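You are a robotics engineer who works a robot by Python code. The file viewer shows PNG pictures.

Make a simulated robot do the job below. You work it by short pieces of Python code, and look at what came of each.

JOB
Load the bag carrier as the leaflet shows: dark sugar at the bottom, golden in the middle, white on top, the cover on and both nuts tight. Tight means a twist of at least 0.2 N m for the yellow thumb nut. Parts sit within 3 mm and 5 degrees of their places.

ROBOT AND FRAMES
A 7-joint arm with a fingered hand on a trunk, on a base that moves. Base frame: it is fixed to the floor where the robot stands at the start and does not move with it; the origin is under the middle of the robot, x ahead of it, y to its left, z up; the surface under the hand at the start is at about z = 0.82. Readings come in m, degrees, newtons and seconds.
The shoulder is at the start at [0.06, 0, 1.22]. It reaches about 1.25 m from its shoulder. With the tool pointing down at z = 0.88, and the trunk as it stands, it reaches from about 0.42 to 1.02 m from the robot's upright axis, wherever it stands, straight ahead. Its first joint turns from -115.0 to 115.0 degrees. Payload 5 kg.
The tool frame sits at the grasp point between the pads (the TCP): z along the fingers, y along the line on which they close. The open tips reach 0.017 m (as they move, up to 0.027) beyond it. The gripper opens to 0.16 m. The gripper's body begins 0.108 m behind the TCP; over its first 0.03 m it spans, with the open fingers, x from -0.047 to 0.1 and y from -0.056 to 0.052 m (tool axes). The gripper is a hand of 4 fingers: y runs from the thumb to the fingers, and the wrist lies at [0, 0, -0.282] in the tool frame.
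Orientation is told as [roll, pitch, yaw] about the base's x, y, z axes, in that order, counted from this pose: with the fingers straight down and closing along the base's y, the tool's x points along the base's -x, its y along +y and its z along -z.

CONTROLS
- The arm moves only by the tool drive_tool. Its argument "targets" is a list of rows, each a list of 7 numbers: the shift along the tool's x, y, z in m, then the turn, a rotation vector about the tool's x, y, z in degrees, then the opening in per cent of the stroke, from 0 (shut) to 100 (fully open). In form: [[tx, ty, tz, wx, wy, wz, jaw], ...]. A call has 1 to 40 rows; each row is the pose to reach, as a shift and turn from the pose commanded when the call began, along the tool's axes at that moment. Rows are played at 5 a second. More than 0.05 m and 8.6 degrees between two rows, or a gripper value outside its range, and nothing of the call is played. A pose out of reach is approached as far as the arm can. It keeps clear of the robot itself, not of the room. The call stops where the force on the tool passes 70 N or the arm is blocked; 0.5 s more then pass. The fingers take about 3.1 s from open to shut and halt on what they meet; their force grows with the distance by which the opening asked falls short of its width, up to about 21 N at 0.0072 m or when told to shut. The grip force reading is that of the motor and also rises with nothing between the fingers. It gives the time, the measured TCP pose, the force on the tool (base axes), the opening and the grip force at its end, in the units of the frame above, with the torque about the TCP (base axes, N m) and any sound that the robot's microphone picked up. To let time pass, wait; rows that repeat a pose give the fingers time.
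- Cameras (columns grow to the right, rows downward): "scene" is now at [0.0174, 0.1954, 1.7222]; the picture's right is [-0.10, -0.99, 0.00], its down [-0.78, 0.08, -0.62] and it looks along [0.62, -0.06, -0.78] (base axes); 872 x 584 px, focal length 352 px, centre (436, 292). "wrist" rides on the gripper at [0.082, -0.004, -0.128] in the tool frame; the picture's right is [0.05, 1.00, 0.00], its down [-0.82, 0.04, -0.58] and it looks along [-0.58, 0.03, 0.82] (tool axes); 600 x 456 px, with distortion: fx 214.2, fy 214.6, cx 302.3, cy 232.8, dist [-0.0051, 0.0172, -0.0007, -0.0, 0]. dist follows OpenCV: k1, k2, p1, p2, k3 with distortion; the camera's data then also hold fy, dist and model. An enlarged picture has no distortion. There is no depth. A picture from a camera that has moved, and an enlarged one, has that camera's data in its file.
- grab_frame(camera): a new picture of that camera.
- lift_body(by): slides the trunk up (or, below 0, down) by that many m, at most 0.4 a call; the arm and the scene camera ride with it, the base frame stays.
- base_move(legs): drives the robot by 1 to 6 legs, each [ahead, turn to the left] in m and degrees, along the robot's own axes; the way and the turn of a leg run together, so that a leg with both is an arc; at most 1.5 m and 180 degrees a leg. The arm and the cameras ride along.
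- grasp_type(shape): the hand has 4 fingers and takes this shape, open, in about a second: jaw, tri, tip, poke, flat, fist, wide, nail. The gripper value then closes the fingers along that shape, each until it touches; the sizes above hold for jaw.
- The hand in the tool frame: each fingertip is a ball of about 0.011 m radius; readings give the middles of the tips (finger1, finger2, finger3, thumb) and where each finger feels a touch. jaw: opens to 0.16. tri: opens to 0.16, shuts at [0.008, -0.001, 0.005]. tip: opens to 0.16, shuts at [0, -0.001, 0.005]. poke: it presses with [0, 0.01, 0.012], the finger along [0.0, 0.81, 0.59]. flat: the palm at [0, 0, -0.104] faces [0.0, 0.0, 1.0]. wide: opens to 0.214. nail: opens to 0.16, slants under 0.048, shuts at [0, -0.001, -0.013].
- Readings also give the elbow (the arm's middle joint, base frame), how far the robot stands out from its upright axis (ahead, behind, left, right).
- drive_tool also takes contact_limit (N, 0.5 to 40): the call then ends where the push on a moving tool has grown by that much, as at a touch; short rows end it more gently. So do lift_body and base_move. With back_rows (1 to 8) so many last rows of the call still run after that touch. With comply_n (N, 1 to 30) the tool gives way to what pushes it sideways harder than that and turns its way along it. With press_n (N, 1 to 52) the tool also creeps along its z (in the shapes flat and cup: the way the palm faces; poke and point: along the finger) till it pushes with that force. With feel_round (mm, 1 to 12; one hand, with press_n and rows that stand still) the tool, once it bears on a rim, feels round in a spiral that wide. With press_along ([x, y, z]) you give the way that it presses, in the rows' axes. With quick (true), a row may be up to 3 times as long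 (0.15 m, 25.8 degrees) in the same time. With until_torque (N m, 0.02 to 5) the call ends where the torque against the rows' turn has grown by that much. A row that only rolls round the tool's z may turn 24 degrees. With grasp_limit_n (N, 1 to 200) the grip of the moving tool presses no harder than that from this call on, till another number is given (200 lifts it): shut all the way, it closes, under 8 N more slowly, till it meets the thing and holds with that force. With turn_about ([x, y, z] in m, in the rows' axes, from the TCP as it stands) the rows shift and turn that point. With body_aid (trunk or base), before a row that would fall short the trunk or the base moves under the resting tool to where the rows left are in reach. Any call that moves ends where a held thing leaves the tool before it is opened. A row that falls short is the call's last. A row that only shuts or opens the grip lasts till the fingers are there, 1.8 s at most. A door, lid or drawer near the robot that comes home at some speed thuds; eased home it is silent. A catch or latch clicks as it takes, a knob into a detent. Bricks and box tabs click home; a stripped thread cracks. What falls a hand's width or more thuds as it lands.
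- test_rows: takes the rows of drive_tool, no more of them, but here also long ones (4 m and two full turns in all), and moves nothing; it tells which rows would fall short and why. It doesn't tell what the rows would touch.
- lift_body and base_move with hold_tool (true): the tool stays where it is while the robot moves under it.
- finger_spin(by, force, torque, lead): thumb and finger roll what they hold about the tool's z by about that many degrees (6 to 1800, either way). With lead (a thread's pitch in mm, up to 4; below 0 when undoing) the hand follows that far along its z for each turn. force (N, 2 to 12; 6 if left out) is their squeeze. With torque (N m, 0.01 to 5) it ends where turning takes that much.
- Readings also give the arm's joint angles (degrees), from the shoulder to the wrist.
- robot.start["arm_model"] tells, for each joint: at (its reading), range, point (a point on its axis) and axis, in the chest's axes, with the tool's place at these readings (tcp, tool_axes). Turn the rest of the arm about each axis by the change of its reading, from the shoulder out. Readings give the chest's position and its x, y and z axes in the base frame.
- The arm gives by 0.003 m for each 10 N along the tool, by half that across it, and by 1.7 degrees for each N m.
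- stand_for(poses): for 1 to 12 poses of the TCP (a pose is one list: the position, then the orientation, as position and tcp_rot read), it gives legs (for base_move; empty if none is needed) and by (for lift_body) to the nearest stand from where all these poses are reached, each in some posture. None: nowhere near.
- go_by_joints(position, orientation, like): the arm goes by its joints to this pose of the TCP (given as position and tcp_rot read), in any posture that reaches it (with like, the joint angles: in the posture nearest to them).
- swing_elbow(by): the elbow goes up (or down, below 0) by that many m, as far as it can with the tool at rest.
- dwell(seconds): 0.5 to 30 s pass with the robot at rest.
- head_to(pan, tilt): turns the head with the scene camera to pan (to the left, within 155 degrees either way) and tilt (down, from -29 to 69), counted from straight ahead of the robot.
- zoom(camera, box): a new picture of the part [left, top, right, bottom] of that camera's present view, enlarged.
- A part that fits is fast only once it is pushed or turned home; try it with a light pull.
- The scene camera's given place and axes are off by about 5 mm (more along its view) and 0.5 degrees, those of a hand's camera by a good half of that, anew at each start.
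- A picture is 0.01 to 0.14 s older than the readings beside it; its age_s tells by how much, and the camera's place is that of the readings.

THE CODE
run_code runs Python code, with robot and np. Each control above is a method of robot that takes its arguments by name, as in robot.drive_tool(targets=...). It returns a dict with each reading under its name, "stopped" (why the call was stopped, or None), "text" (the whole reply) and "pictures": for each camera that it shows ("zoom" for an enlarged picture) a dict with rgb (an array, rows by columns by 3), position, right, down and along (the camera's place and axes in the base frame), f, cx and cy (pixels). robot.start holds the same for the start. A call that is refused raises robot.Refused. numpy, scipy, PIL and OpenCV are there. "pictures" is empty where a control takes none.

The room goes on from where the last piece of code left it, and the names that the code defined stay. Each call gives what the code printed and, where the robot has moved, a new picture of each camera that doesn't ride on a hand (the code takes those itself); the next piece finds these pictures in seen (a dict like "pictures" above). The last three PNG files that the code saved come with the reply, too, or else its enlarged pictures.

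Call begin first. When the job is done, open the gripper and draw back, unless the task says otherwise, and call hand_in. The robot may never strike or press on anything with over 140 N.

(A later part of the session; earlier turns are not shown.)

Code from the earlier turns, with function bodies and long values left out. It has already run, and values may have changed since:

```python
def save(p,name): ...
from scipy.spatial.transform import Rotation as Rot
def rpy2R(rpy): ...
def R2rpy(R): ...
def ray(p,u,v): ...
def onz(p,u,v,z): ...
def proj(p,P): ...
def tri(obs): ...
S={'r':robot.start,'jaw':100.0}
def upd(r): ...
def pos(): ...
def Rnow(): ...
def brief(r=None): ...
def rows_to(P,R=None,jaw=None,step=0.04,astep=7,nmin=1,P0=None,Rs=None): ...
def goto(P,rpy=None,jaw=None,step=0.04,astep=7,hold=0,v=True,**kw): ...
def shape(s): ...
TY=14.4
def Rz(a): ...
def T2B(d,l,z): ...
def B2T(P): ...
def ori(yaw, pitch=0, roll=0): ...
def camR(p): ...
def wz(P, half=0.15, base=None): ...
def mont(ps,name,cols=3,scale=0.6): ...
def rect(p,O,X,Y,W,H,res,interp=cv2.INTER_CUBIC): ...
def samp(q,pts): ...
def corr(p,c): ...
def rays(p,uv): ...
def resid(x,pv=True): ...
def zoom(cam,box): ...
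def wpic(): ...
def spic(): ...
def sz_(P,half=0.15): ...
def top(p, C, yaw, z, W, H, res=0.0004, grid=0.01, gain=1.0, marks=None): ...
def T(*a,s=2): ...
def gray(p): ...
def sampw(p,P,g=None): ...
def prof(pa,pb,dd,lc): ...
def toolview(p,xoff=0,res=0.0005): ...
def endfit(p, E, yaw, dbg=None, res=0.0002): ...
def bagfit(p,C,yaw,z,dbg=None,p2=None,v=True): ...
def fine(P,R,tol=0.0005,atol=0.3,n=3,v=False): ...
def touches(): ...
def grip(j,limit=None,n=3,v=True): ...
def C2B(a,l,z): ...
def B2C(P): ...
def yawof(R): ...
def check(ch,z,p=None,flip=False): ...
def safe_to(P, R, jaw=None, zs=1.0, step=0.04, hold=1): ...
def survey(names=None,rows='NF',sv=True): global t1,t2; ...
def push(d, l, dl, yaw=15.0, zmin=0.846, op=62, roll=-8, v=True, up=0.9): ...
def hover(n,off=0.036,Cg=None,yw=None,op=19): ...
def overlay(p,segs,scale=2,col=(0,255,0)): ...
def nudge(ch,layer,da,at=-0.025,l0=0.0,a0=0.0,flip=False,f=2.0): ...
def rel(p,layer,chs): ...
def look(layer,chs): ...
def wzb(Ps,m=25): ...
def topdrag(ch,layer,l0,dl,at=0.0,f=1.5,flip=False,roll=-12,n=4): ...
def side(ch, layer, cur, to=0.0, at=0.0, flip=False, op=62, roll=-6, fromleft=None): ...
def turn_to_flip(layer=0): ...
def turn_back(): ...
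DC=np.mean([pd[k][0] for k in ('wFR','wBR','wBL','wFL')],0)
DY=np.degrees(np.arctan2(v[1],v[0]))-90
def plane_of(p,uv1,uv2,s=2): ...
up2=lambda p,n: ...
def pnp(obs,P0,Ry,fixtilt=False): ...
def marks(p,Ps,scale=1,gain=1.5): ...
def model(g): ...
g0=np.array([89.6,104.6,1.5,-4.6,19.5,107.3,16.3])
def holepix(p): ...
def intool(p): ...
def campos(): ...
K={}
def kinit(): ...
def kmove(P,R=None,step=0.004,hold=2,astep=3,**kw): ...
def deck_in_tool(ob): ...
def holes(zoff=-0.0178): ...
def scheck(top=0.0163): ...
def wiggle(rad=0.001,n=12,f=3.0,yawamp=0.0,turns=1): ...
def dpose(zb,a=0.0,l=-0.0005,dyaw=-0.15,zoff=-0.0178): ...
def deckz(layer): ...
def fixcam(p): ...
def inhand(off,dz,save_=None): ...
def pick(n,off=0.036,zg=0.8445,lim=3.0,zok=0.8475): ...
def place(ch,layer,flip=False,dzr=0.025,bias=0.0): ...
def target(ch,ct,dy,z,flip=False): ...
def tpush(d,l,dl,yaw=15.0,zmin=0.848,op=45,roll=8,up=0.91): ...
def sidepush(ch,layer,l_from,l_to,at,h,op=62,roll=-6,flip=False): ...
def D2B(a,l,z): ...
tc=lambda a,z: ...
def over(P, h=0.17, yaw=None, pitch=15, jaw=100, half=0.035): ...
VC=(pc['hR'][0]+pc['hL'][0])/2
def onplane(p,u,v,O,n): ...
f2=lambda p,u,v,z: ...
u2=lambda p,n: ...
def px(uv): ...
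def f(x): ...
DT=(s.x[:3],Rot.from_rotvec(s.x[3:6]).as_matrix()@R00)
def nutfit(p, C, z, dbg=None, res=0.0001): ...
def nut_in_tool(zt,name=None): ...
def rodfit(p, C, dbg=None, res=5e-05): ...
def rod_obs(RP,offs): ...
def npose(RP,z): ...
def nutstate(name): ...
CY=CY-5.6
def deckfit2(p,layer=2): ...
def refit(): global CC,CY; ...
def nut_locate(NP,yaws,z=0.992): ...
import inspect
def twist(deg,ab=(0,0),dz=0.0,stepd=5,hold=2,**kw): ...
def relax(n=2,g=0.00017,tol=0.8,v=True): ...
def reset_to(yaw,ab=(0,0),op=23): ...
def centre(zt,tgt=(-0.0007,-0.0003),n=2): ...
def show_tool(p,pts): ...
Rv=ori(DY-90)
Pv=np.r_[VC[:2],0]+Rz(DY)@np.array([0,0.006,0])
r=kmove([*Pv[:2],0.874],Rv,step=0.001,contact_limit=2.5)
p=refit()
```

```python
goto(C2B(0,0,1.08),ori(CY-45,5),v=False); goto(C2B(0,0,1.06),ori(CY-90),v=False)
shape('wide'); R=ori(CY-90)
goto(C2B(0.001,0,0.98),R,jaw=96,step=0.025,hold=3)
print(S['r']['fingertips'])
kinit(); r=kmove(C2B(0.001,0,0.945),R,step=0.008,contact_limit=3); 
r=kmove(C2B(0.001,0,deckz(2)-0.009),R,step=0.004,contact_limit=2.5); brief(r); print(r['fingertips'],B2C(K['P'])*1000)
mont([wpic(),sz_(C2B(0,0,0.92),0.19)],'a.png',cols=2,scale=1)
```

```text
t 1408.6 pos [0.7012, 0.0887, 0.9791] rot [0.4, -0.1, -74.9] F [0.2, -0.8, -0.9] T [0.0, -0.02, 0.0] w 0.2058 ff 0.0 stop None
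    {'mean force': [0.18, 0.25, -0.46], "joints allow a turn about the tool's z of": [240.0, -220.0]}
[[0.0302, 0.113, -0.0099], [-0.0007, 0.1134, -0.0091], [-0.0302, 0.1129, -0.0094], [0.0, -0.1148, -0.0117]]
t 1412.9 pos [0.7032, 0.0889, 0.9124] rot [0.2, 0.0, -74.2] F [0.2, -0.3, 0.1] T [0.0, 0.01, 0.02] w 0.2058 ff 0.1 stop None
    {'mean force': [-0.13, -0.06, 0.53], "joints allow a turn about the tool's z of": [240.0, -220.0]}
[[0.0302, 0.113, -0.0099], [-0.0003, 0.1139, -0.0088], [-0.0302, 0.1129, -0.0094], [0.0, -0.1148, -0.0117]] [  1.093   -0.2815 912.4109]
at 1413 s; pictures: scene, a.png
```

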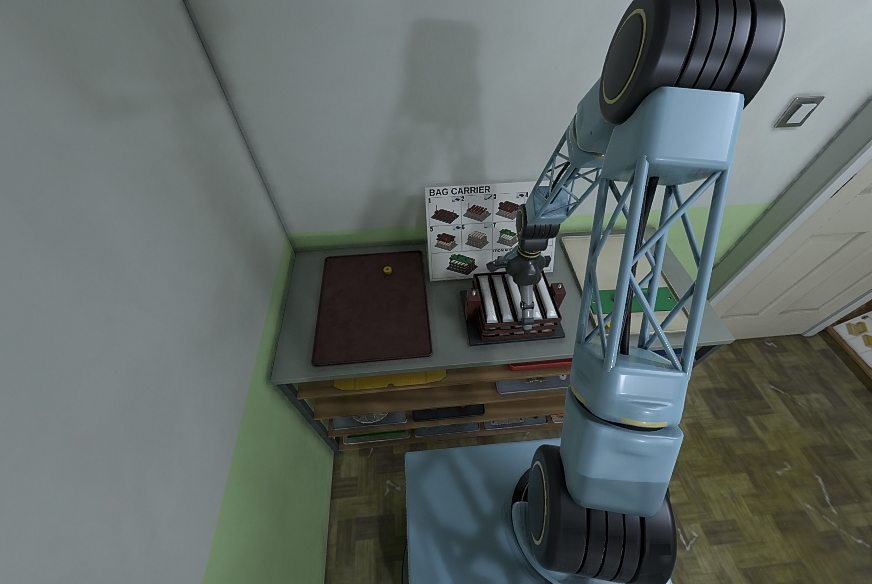

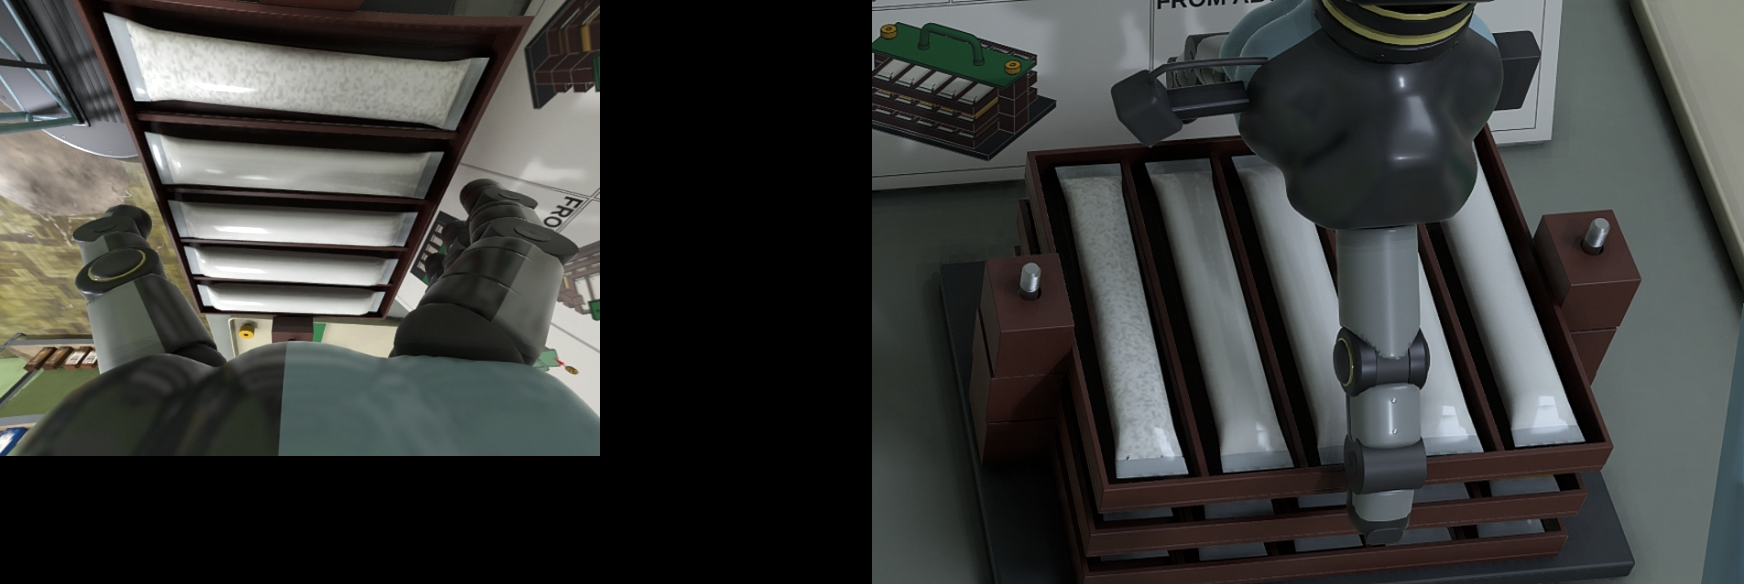

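```python
kmove(C2B(0.001,0,deckz(2)-0.010),R)
grip(90,8,n=2,v=False); r=grip(84,8,n=3); relax(2,tol=1.0); r=grip(70,18,n=3); relax(3,tol=0.8)
kinit(); print(B2C(K['P'])*1000, yawof(K['R'])-CY)
G2=(K['P'].copy(),K['R'].copy())
ref2=[zoom('wrist',b) for b in ([50,0,350,228],[270,0,570,228],[180,190,420,372])]
r=kmove(K['P']+[0,0,0.005],step=0.001,contact_limit=9); brief(r)
mont([wpic(),sz_(C2B(0,0,0.92),0.19)],'a.png',cols=2,scale=1)
```

```text
t 1416.2 pos [0.7033, 0.0893, 0.9111] rot [-0.4, 0.0, -74.8] F [0.7, 0.2, 1.6] T [0.0, 0.09, 0.0] w 0.1869 ff 7.7 stop None
    {'mean force': [0.34, 0.2, 1.01], 'touch': [[0.0302, 0.0905, -0.0098], [-0.0001, 0.0905, -0.0104], [-0.0299, 0.0904, -0.0097], [-0.0003, -0.0948, -0.0095]], "joints allow a turn about the tool's z of": [240.0, -220.0]}
    tips [[0.0296, 0.102, -0.0006], [0.0004, 0.1023, -0.0008], [-0.03, 0.1034, -0.0003], [-0.0005, -0.1073, -0.0054]]
  F [0.82 0.13 1.75]
t 1417.6 pos [0.7028, 0.0903, 0.9114] rot [-0.4, 0.0, -74.8] F [1.2, -0.1, 2.1] T [-0.06, 0.06, -0.01] w 0.1881 ff 17.7 stop None
    {'mean force': [0.63, 0.11, 1.84], 'touch': [[0.0294, 0.0902, -0.0104], [0.0, 0.0908, -0.0102], [-0.03, 0.0912, -0.0102], [0.0002, -0.0952, -0.0082]], "joints allow a turn about the tool's z of": [240.0, -220.0]}
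    tips [[0.0305, 0.1014, -0.0006], [-0.0003, 0.1012, -0.0012], [-0.0298, 0.1019, -0.0002], [0.0002, -0.1056, -0.0053]]
  F [0.93 0.15 2.64]
  F [0.89 0.63 2.73]
  F [1.4  0.48 2.11]
[  1.1253   0.4215 911.1495] -90.12869922122474
t 1422.6 pos [0.7032, 0.09, 0.9145] rot [-0.4, 0.0, -74.8] F [-0.1, 0.5, -4.6] T [0.03, 0.01, -0.01] w 0.1876 ff 17.5 stop None
    {'mean force': [-0.5, 1.18, -4.53], 'touch': [[0.0299, 0.0913, -0.0102], [0.0004, 0.0911, -0.0101], [-0.0297, 0.0908, -0.01], [0.0, -0.0948, -0.0078]], "joints allow a turn about the tool's z of": [240.0, -220.0]}
at 1423 s; pictures: scene, a.png
```

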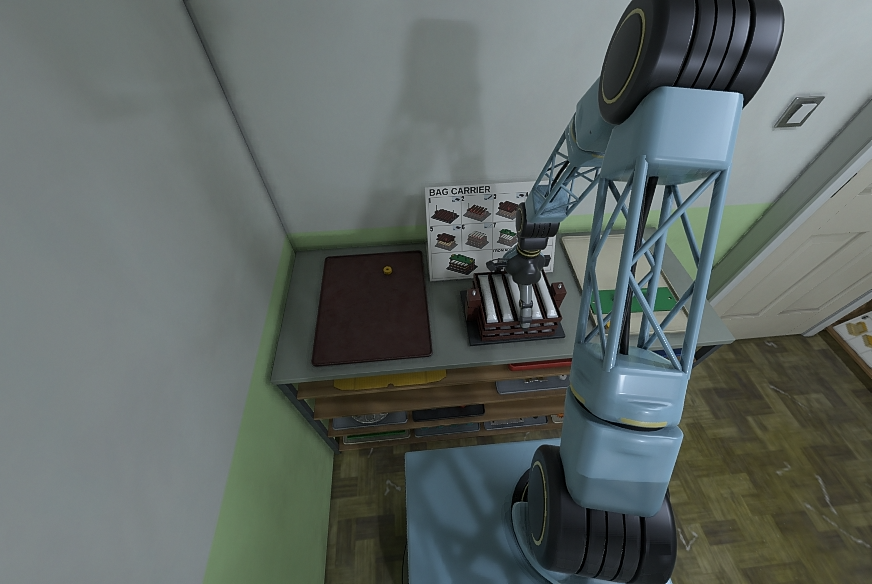

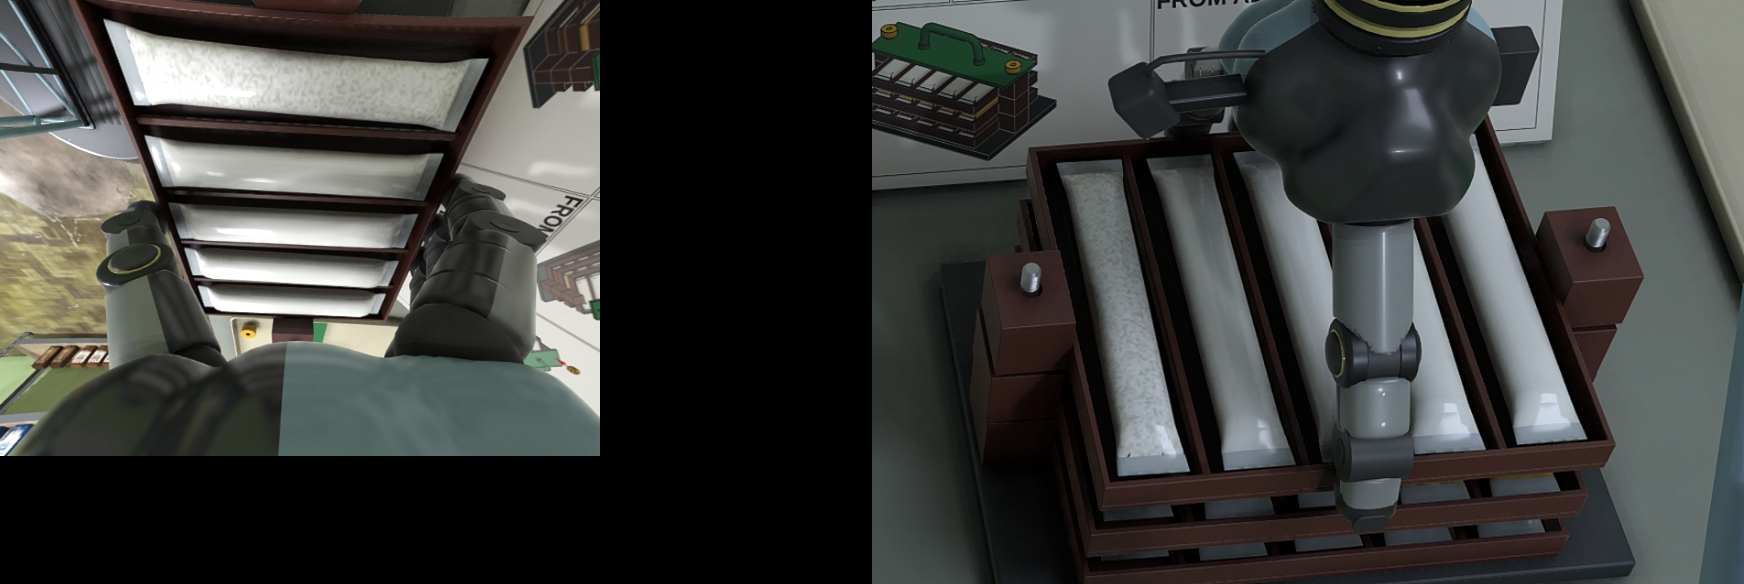

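```python
for dz in (0.012,0.015,0.015,0.012):
    r=kmove(K['P']+[0,0,dz],step=0.002,contact_limit=3.5); print(B2C(K['P'])*1000,r.get('mean force'),r['wrist_torque'],r.get('touch'),r['stopped'])
    if r['stopped']: break
now2=[zoom('wrist',b) for b in ([50,0,350,228],[270,0,570,228],[180,190,420,372])]
mont(ref2+now2,'a.png',cols=3,scale=1); save(sz_(C2B(0,0,0.93),0.19),'b.png')
```

```text
[  1.7763   0.4163 926.9277] [-0.66, -0.21, -4.44] [-0.01, -0.02, 0.0] [[0.03, 0.0904, -0.008], [-0.0001, 0.091, -0.0093], [-0.03, 0.0914, -0.0097], [0.0002, -0.0947, -0.0072]] None
[  1.7764   0.4763 941.5694] [-0.65, 0.9, -4.58] [0.02, -0.03, -0.02] [[0.0304, 0.0905, -0.009], [-0.0003, 0.091, -0.0089], [-0.0304, 0.0906, -0.0092], [0.0001, -0.0952, -0.0065]] None
[  1.41     0.5397 956.5138] [-0.13, 0.17, -4.4] [0.03, 0.0, -0.01] [[0.0298, 0.0891, -0.0084], [0.0, 0.0897, -0.0098], [-0.0296, 0.0909, -0.0089], [-0.0008, -0.0962, -0.007]] None
[  1.483    0.2316 968.9799] [-0.2, 0.05, -3.67] [-0.02, 0.02, 0.02] [[0.0297, 0.0906, -0.0086], [-0.0001, 0.09, -0.008], [-0.0292, 0.0914, -0.0085], [-0.0002, -0.0962, -0.006]] None
at 1431 s; pictures: scene, a.png, b.png
```

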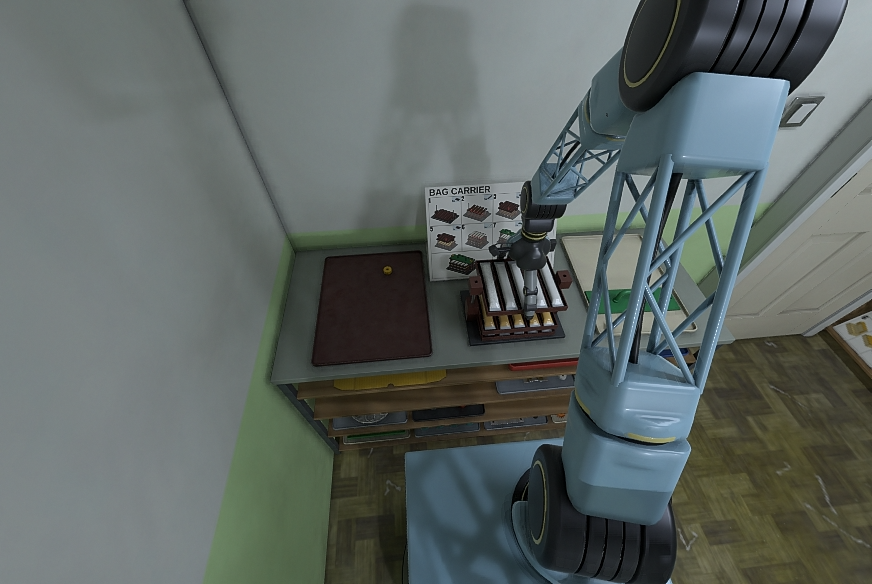

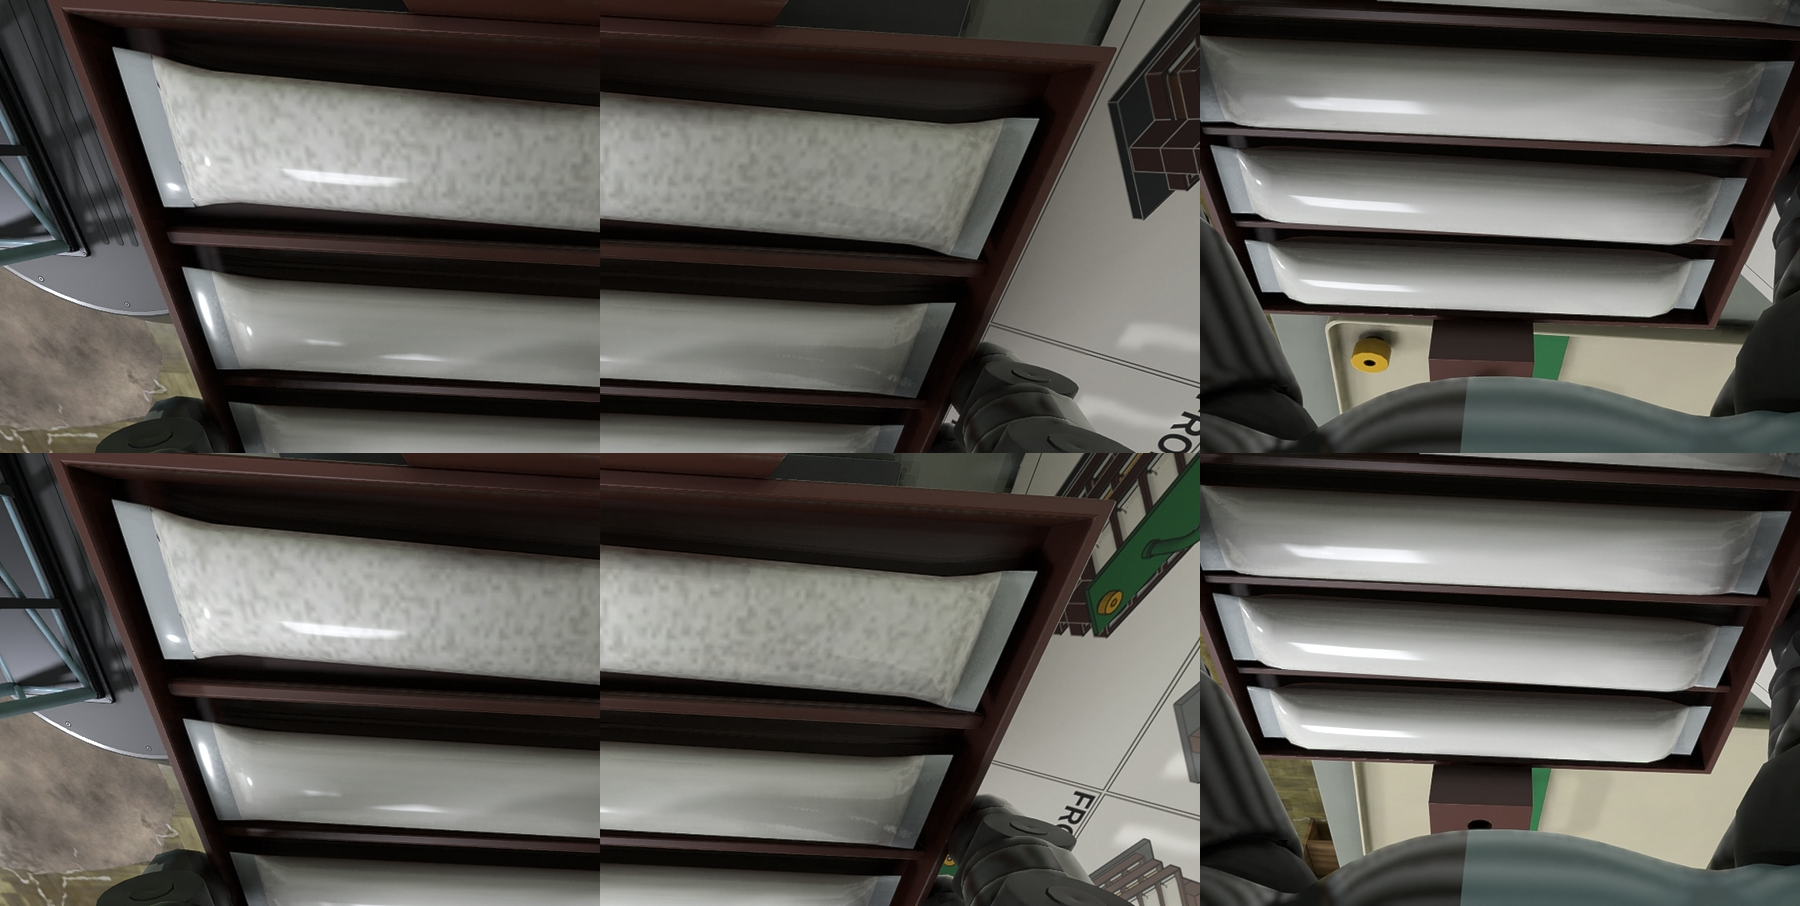

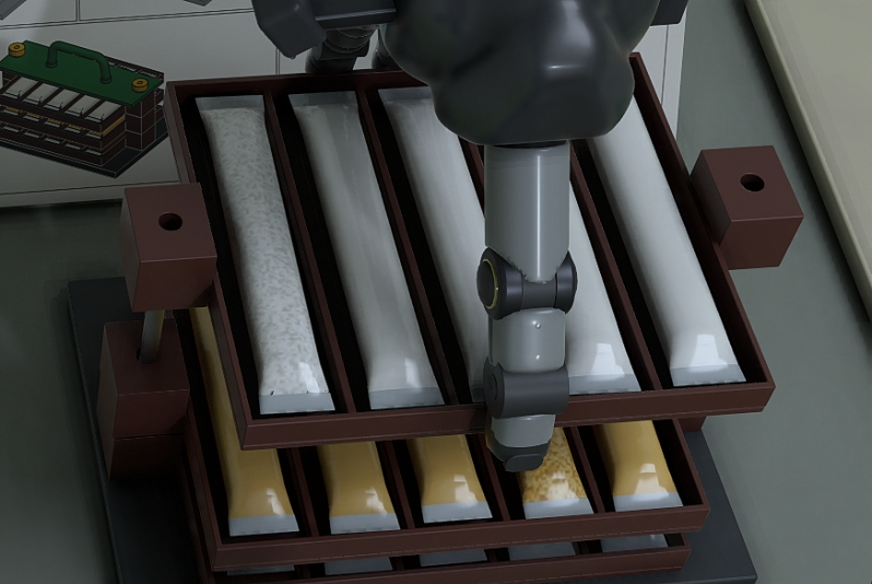

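```python
p=spic(); cs=[B2T(onz(p,u,v,0.83)) for u,v in [(325,256),(424,250.5),(432,356),(311.5,365)]] if len(inspect.signature(onz).parameters)==4 else None
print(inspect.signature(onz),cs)
goto(pos()+[0,0,0.02],step=0.005,v=False)
W2=T2B(0.725,0.335,0); Rw=ori(TY-90)
def smooth(P,R,n=30,**kw):
    # eased move: rows on a cosine profile
    d=Rnow().T@(np.array(P)-pos()); w=Rot.from_matrix(Rnow().T@R).as_rotvec(degrees=True)
    rows=[[*map(float,d*s),*map(float,w*s),float(S['jaw'])] for s in (0.5-0.5*np.cos(np.pi*np.arange(1,n+1)/n))]
    r=upd(robot.drive_tool(targets=rows+[rows[-1]],**kw)); brief(r); return r
smooth([*W2[:2],0.99],Rw,n=34)
mont([wpic(),sz_(np.r_[W2[:2],0.88],0.3)],'a.png',cols=2,scale=1)
```

```text
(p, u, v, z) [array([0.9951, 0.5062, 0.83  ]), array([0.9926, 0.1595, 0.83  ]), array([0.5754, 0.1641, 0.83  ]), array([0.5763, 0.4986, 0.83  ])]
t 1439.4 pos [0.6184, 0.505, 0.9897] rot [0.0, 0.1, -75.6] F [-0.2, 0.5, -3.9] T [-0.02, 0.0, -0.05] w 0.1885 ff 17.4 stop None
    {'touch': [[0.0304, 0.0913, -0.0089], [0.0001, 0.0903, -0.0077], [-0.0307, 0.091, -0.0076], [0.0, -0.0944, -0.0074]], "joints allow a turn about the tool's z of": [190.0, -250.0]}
at 1439 s; pictures: scene, a.png
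```

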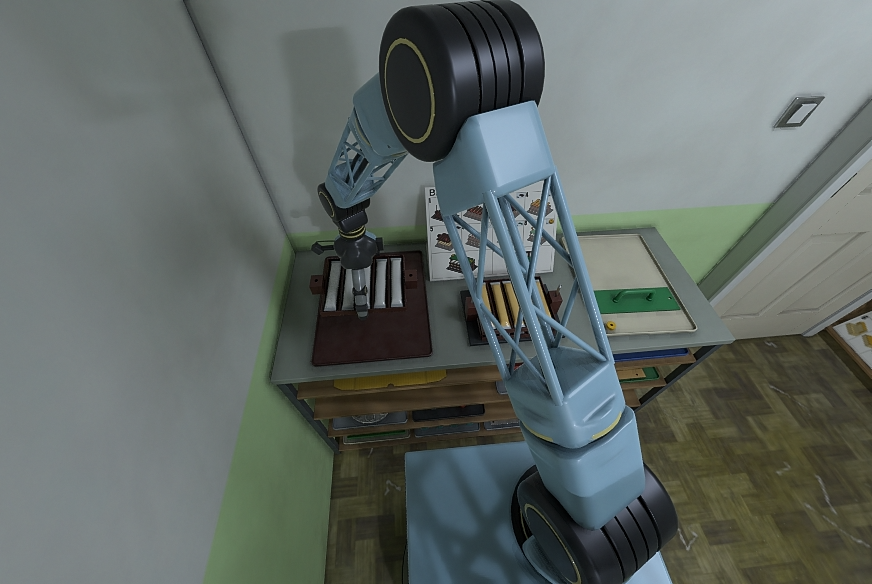

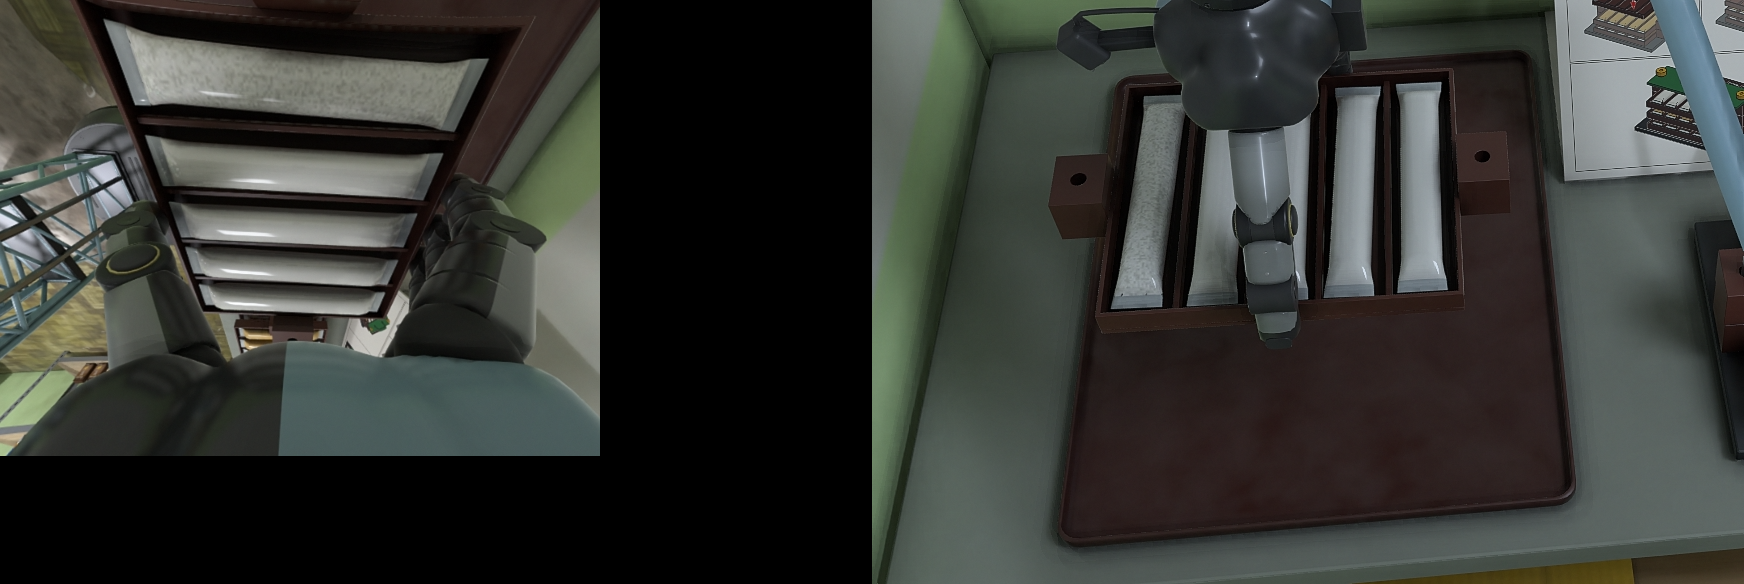

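```python
smooth([*W2[:2],0.855],Rw,n=16)
kinit(); r=kmove([*W2[:2],0.842],Rw,step=0.002,contact_limit=3); brief(r)
r=kmove([*W2[:2],0.831],Rw,step=0.0007,contact_limit=4); brief(r)
r=upd(robot.dwell(seconds=0.6)); brief(r)
mont([wpic(),sz_(np.r_[W2[:2],0.84],0.22)],'a.png',cols=2,scale=1)
```

```text
t 1442.8 pos [0.6195, 0.5029, 0.8566] rot [0.0, 0.1, -75.5] F [-1.1, 0.5, -3.9] T [-0.01, 0.01, 0.03] w 0.1885 ff 18.0 stop None
    {'touch': [[0.0299, 0.0908, -0.009], [0.0001, 0.0907, -0.0084], [-0.0304, 0.0909, -0.0081], [-0.0004, -0.0955, -0.0054]], "joints allow a turn about the tool's z of": [190.0, -250.0]}
t 1445.0 pos [0.6193, 0.5046, 0.8418] rot [0.0, 0.1, -75.5] F [0.6, 0.1, -4.4] T [0.01, 0.02, 0.01] w 0.1883 ff 18.1 stop None
    {'mean force': [-0.13, 0.36, -4.7], 'touch': [[0.0305, 0.0912, -0.0082], [0.0008, 0.0909, -0.0079], [-0.03, 0.091, -0.0084], [-0.0003, -0.0945, -0.006]], "joints allow a turn about the tool's z of": [190.0, -250.0]}
t 1448.3 pos [0.618, 0.5057, 0.8353] rot [-0.4, -0.3, -75.4] F [-0.7, 0.0, -2.9] T [0.02, 0.02, 0.02] w 0.1883 ff 17.9 stop stopped in row 14: the force on the tool changed by as much as was asked; the commanded pose now lies on the row's line, as far along as the tool got
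    {'touch': [[0.0301, 0.091, -0.0078], [0.0006, 0.0907, -0.0078], [-0.0297, 0.0913, -0.008], [0.0001, -0.0945, -0.0065]], "joints allow a turn about the tool's z of": [190.0, -250.0], 'stopped in row 14': "the force on the tool changed by as much as was asked; the commanded pose now lies on the row's line, as far along as the tool got"}
t 1448.9 pos [0.6178, 0.5062, 0.8357] rot [-0.2, -0.5, -75.6] F [0.3, 0.1, -2.5] T [-0.06, 0.18, 0.01] w 0.1883 ff 18.7 stop None
    {'mean force': [0.17, 0.12, -2.28], 'touch': [[0.03, 0.0908, -0.0082], [0.0001, 0.0912, -0.0079], [-0.0297, 0.0908, -0.0079], [0.0001, -0.0947, -0.0063]]}
at 1449 s; pictures: scene, a.png
```

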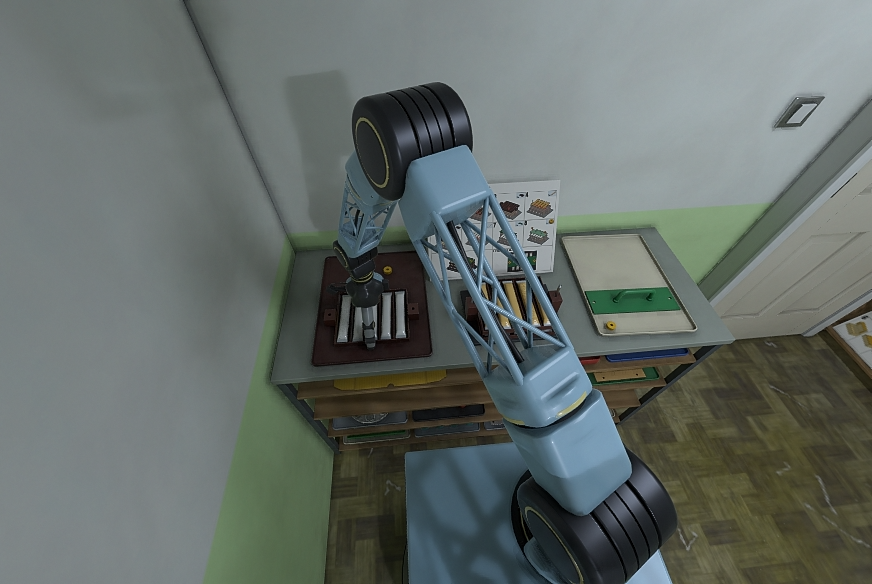

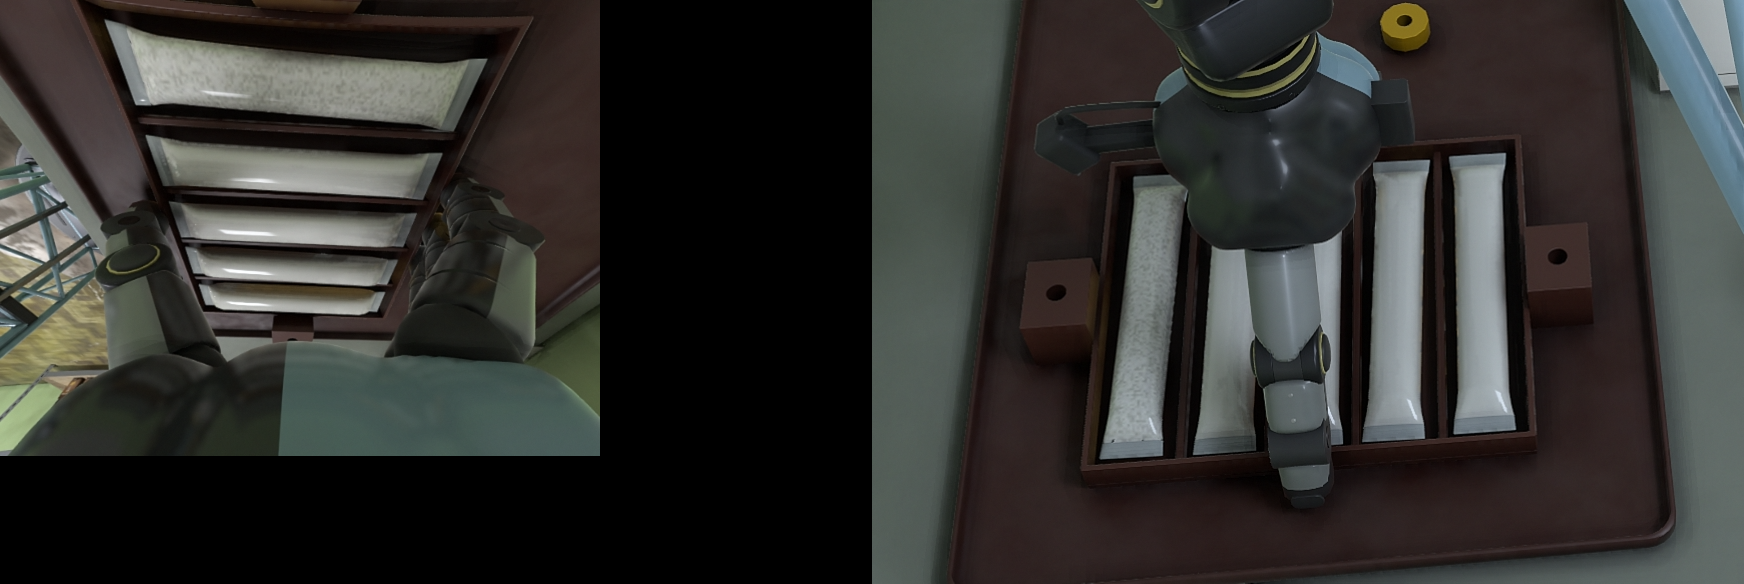

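```python
kinit(); r=kmove(K['P']+[0,0,-0.0008],step=0.0004); brief(r)
W2pose=(K['P'].copy(),K['R'].copy())
grip(86,n=2,v=False); r=grip(96,n=3)
goto(pos()+[0,0,0.03],step=0.006,v=False); goto([*pos()[:2],1.06],step=0.03,v=False)
goto(T2B(0.72,0.1,1.09),ori(CY-45,10),v=False); shape('jaw')
p,E=look(1,[-2,-1,0,1,2])
```

```text
t 1450.0 pos [0.6178, 0.5062, 0.8357] rot [-0.2, -0.5, -75.6] F [0.1, 0.5, -2.6] T [-0.04, 0.19, 0.02] w 0.1883 ff 18.2 stop None
    {'mean force': [0.48, 0.67, -2.39], 'touch': [[0.03, 0.0909, -0.0079], [-0.0001, 0.0912, -0.0083], [-0.0298, 0.0917, -0.0077], [-0.0004, -0.0949, -0.0054]], "joints allow a turn about the tool's z of": [190.0, -250.0]}
t 1452.7 pos [0.618, 0.5063, 0.8355] rot [0.2, -0.4, -75.5] F [-0.2, -0.2, -0.6] T [0.02, 0.04, -0.02] w 0.2056 ff 0.0 stop None
    {'mean force': [0.1, -0.24, -0.35], "joints allow a turn about the tool's z of": [190.0, -250.0]}
    tips [[0.0299, 0.1126, -0.009], [0.0002, 0.1129, -0.009], [-0.0293, 0.1133, -0.0081], [0.0003, -0.1166, -0.0117]]
deck: along -1.6 across 2.4 yaw -0.19 inner 178.6 x 208.5
  channel -2 vs deck: along -4.0 across -0.3 yaw -0.96
  channel -1 vs deck: along -3.3 across -1.5 yaw -0.10
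  channel  0 vs deck: along -0.7 across 0.2 yaw -0.47
  channel  1 vs deck: along -2.6 across -2.0 yaw -1.24
  channel  2 vs deck: along 0.8 across 0.2 yaw -0.75
at 1461 s; pictures: scene, c.png
```

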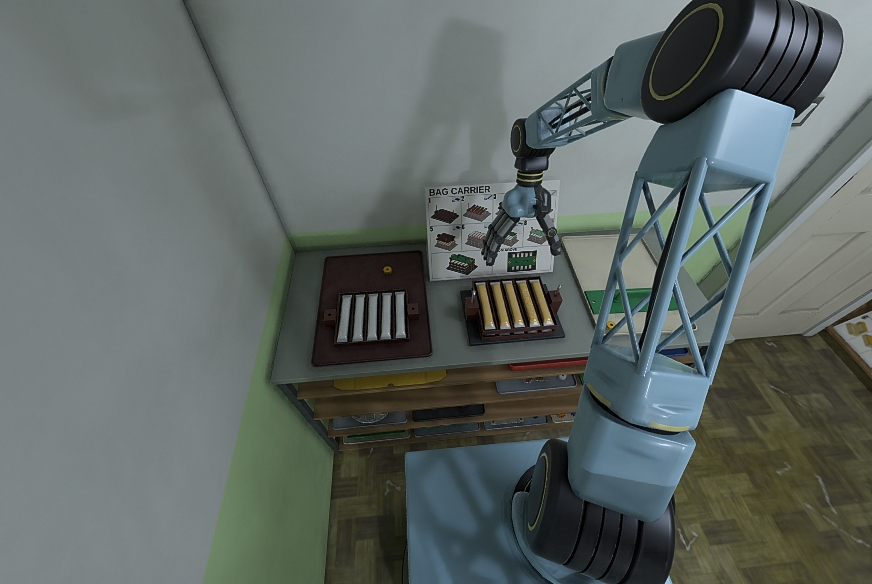

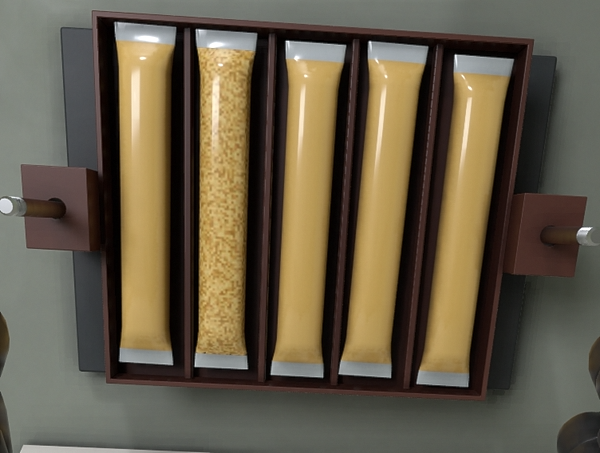

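```python
kinit(); kmove(K['P']+[0,0,0.002]); kmove(K['P']+[0,0,-0.002]); p=fixcam(wz(C2B(0,0,0.886),0.18)); a1,l1,th1=deckfit2(p,1)
goto(C2B(0,0,1.08),ori(CY-45,5),v=False); goto(C2B(0,0,1.06),ori(CY-90),v=False)
shape('wide'); R=ori(CY+np.degrees(th1)-90)
goto(C2B(a1+0.001,l1,0.96),R,jaw=96,step=0.025,hold=3,v=False)
kinit(); r=kmove(C2B(a1+0.001,l1,0.91),R,step=0.008,contact_limit=3); 
r=kmove(C2B(a1+0.001,l1,deckz(1)-0.0105),R,step=0.004,contact_limit=2.5); brief(r); print(B2C(K['P'])*1000)
assert not r['stopped']
grip(90,8,n=2,v=False); r=grip(84,8,n=3); relax(2,tol=1.0); r=grip(70,18,n=3); relax(2,tol=0.8)
kinit(); print(B2C(K['P'])*1000, yawof(K['R'])-CY)
G1=(K['P'].copy(),K['R'].copy())
ref1=[zoom('wrist',b) for b in ([50,0,350,228],[270,0,570,228],[180,190,420,372])]
r=kmove(K['P']+[0,0,0.005],step=0.001,contact_limit=9); brief(r)
mont([wpic(),sz_(C2B(0,0,0.92),0.19)],'a.png',cols=2,scale=1)
```

```text
deck: along -0.2 across 1.5 yaw -0.24 inner 178.9 x 208.9
t 1473.4 pos [0.7014, 0.0915, 0.876] rot [0.0, 0.0, -75.0] F [0.1, 0.2, -0.6] T [0.02, -0.02, 0.01] w 0.2054 ff 0.0 stop None
    {'mean force': [-0.47, -0.38, 0.07], "joints allow a turn about the tool's z of": [240.0, -220.0]}
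[  0.477    1.6077 875.7686]
t 1476.2 pos [0.7009, 0.0914, 0.8765] rot [-0.1, 0.0, -74.9] F [-2.6, -1.5, 1.8] T [0.03, -0.01, 0.03] w 0.1871 ff 7.9 stop None
    {'mean force': [-1.12, -0.16, 1.05], 'touch': [[0.0303, 0.0927, -0.011], [0.0, 0.0918, -0.0103], [-0.0299, 0.0919, -0.0103], [0.0003, -0.0945, -0.0088]], "joints allow a turn about the tool's z of": [240.0, -220.0]}
    tips [[0.03, 0.1024, -0.0013], [-0.0007, 0.1025, -0.0005], [-0.0297, 0.1036, -0.0026], [-0.0007, -0.1062, -0.0053]]
  F [-1.93 -0.45  1.91]
  F [-1.95 -0.68  1.53]
t 1479.2 pos [0.702, 0.0908, 0.8761] rot [-0.2, 0.1, -74.9] F [-1.0, -0.4, 3.6] T [-0.04, 0.12, 0.03] w 0.1875 ff 18.1 stop None
    {'mean force': [-1.25, -0.47, 2.94], 'touch': [[0.0304, 0.0922, -0.0094], [-0.0001, 0.0926, -0.0098], [-0.0301, 0.0917, -0.0096], [-0.0001, -0.0936, -0.009]], "joints allow a turn about the tool's z of": [240.0, -220.0]}
    tips [[0.0301, 0.1018, -0.0008], [-0.0007, 0.1025, -0.0005], [-0.0297, 0.1036, -0.0026], [0.0002, -0.1052, -0.0038]]
  F [-1.07 -0.4   3.21]
  F [-0.88 -0.1   3.35]
[  0.2677   0.8884 876.3772] -90.3115069061314
t 1483.1 pos [0.7022, 0.0906, 0.8786] rot [0.0, 0.1, -74.9] F [0.0, -0.5, -4.7] T [0.01, -0.03, 0.04] w 0.1876 ff 18.3 stop None
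    {'mean force': [-0.58, -0.34, -4.04], 'touch': [[0.0301, 0.0912, -0.0094], [-0.0005, 0.093, -0.0101], [-0.0301, 0.0919, -0.0087], [-0.0007, -0.0944, -0.0078]], "joints allow a turn about the tool's z of": [240.0, -220.0]}
at 1483 s; pictures: scene, a.png
```

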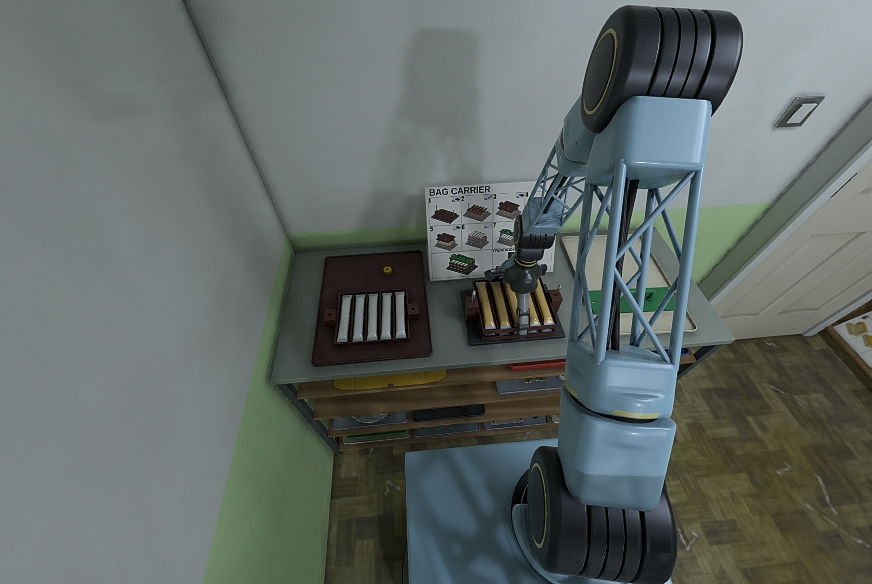

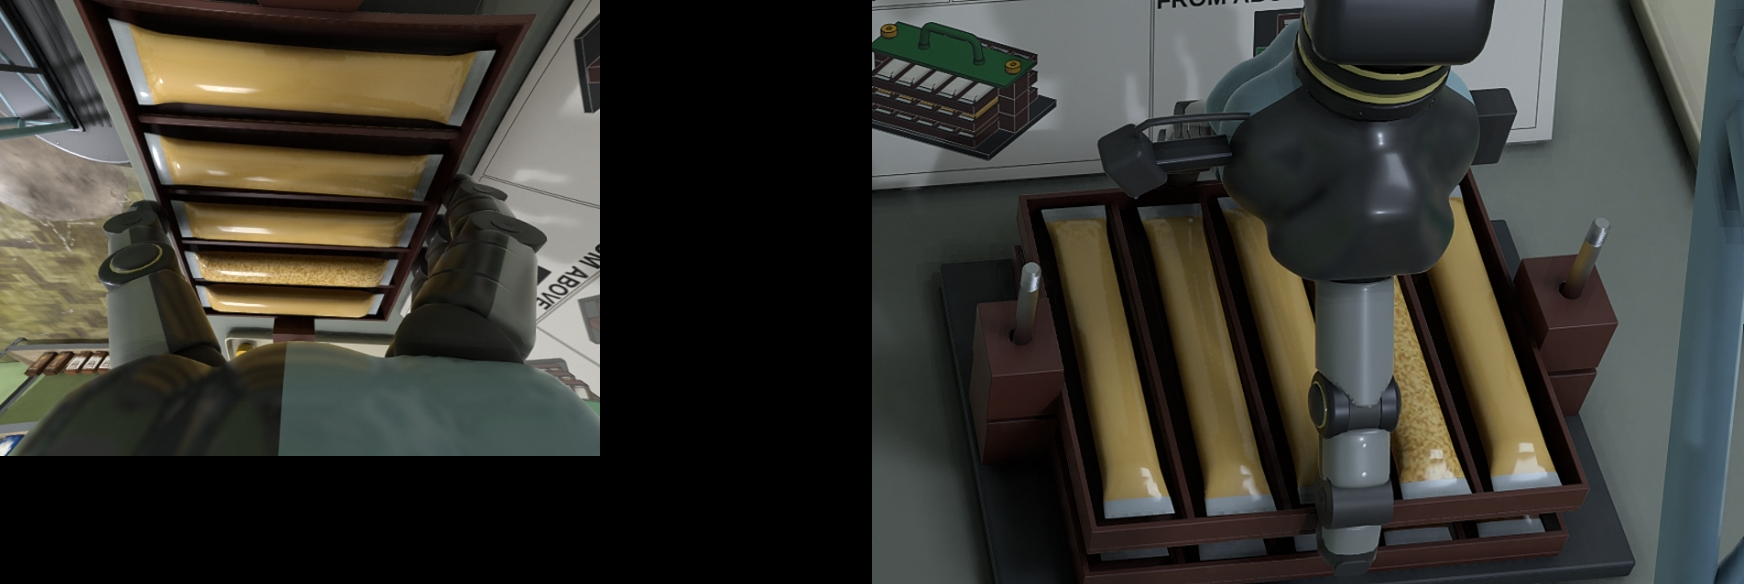

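```python
Pg=K['P'].copy()
for z in (0.895,0.910,0.925,0.940,0.955,0.970):
    r=kmove([*Pg[:2],z],step=0.002,contact_limit=3.5); print(B2C(K['P'])*1000,r.get('mean force'),r['wrist_torque'],np.array(r.get('touch'))[:,2],r['stopped'])
    if r['stopped']: break
now1=[zoom('wrist',b) for b in ([50,0,350,228],[270,0,570,228],[180,190,420,372])]
mont(ref1+now1,'a.png',cols=3,scale=0.7); save(sz_(C2B(0,0,0.93),0.19),'b.png')
```

```text
[  0.2779   1.1489 895.1509] [-0.83, -0.37, -4.59] [0.01, 0.03, 0.03] [-0.0084 -0.0093 -0.0092 -0.0083] None
[  0.4555   1.4343 910.165 ] [-0.82, -0.19, -4.62] [0.02, 0.01, 0.06] [-0.0073 -0.0081 -0.008  -0.0077] None
[  0.6649   1.0108 925.1209] [-0.91, -0.46, -4.74] [0.03, 0.01, 0.04] [-0.0079 -0.0078 -0.0082 -0.0067] None
[  0.416    0.9024 940.2478] [0.18, -0.33, -4.25] [0.01, 0.01, 0.03] [-0.0067 -0.0079 -0.0078 -0.0058] None
[  0.7137   1.4878 954.8692] [-0.02, -0.83, -4.33] [-0.05, -0.02, 0.02] [-0.007  -0.0075 -0.0087 -0.0059] None
[  0.1572   0.8315 970.391 ] [0.32, -0.21, -4.08] [0.0, 0.02, 0.02] [-0.0068 -0.008  -0.0079 -0.0062] None
at 1496 s; pictures: scene, a.png, b.png
```

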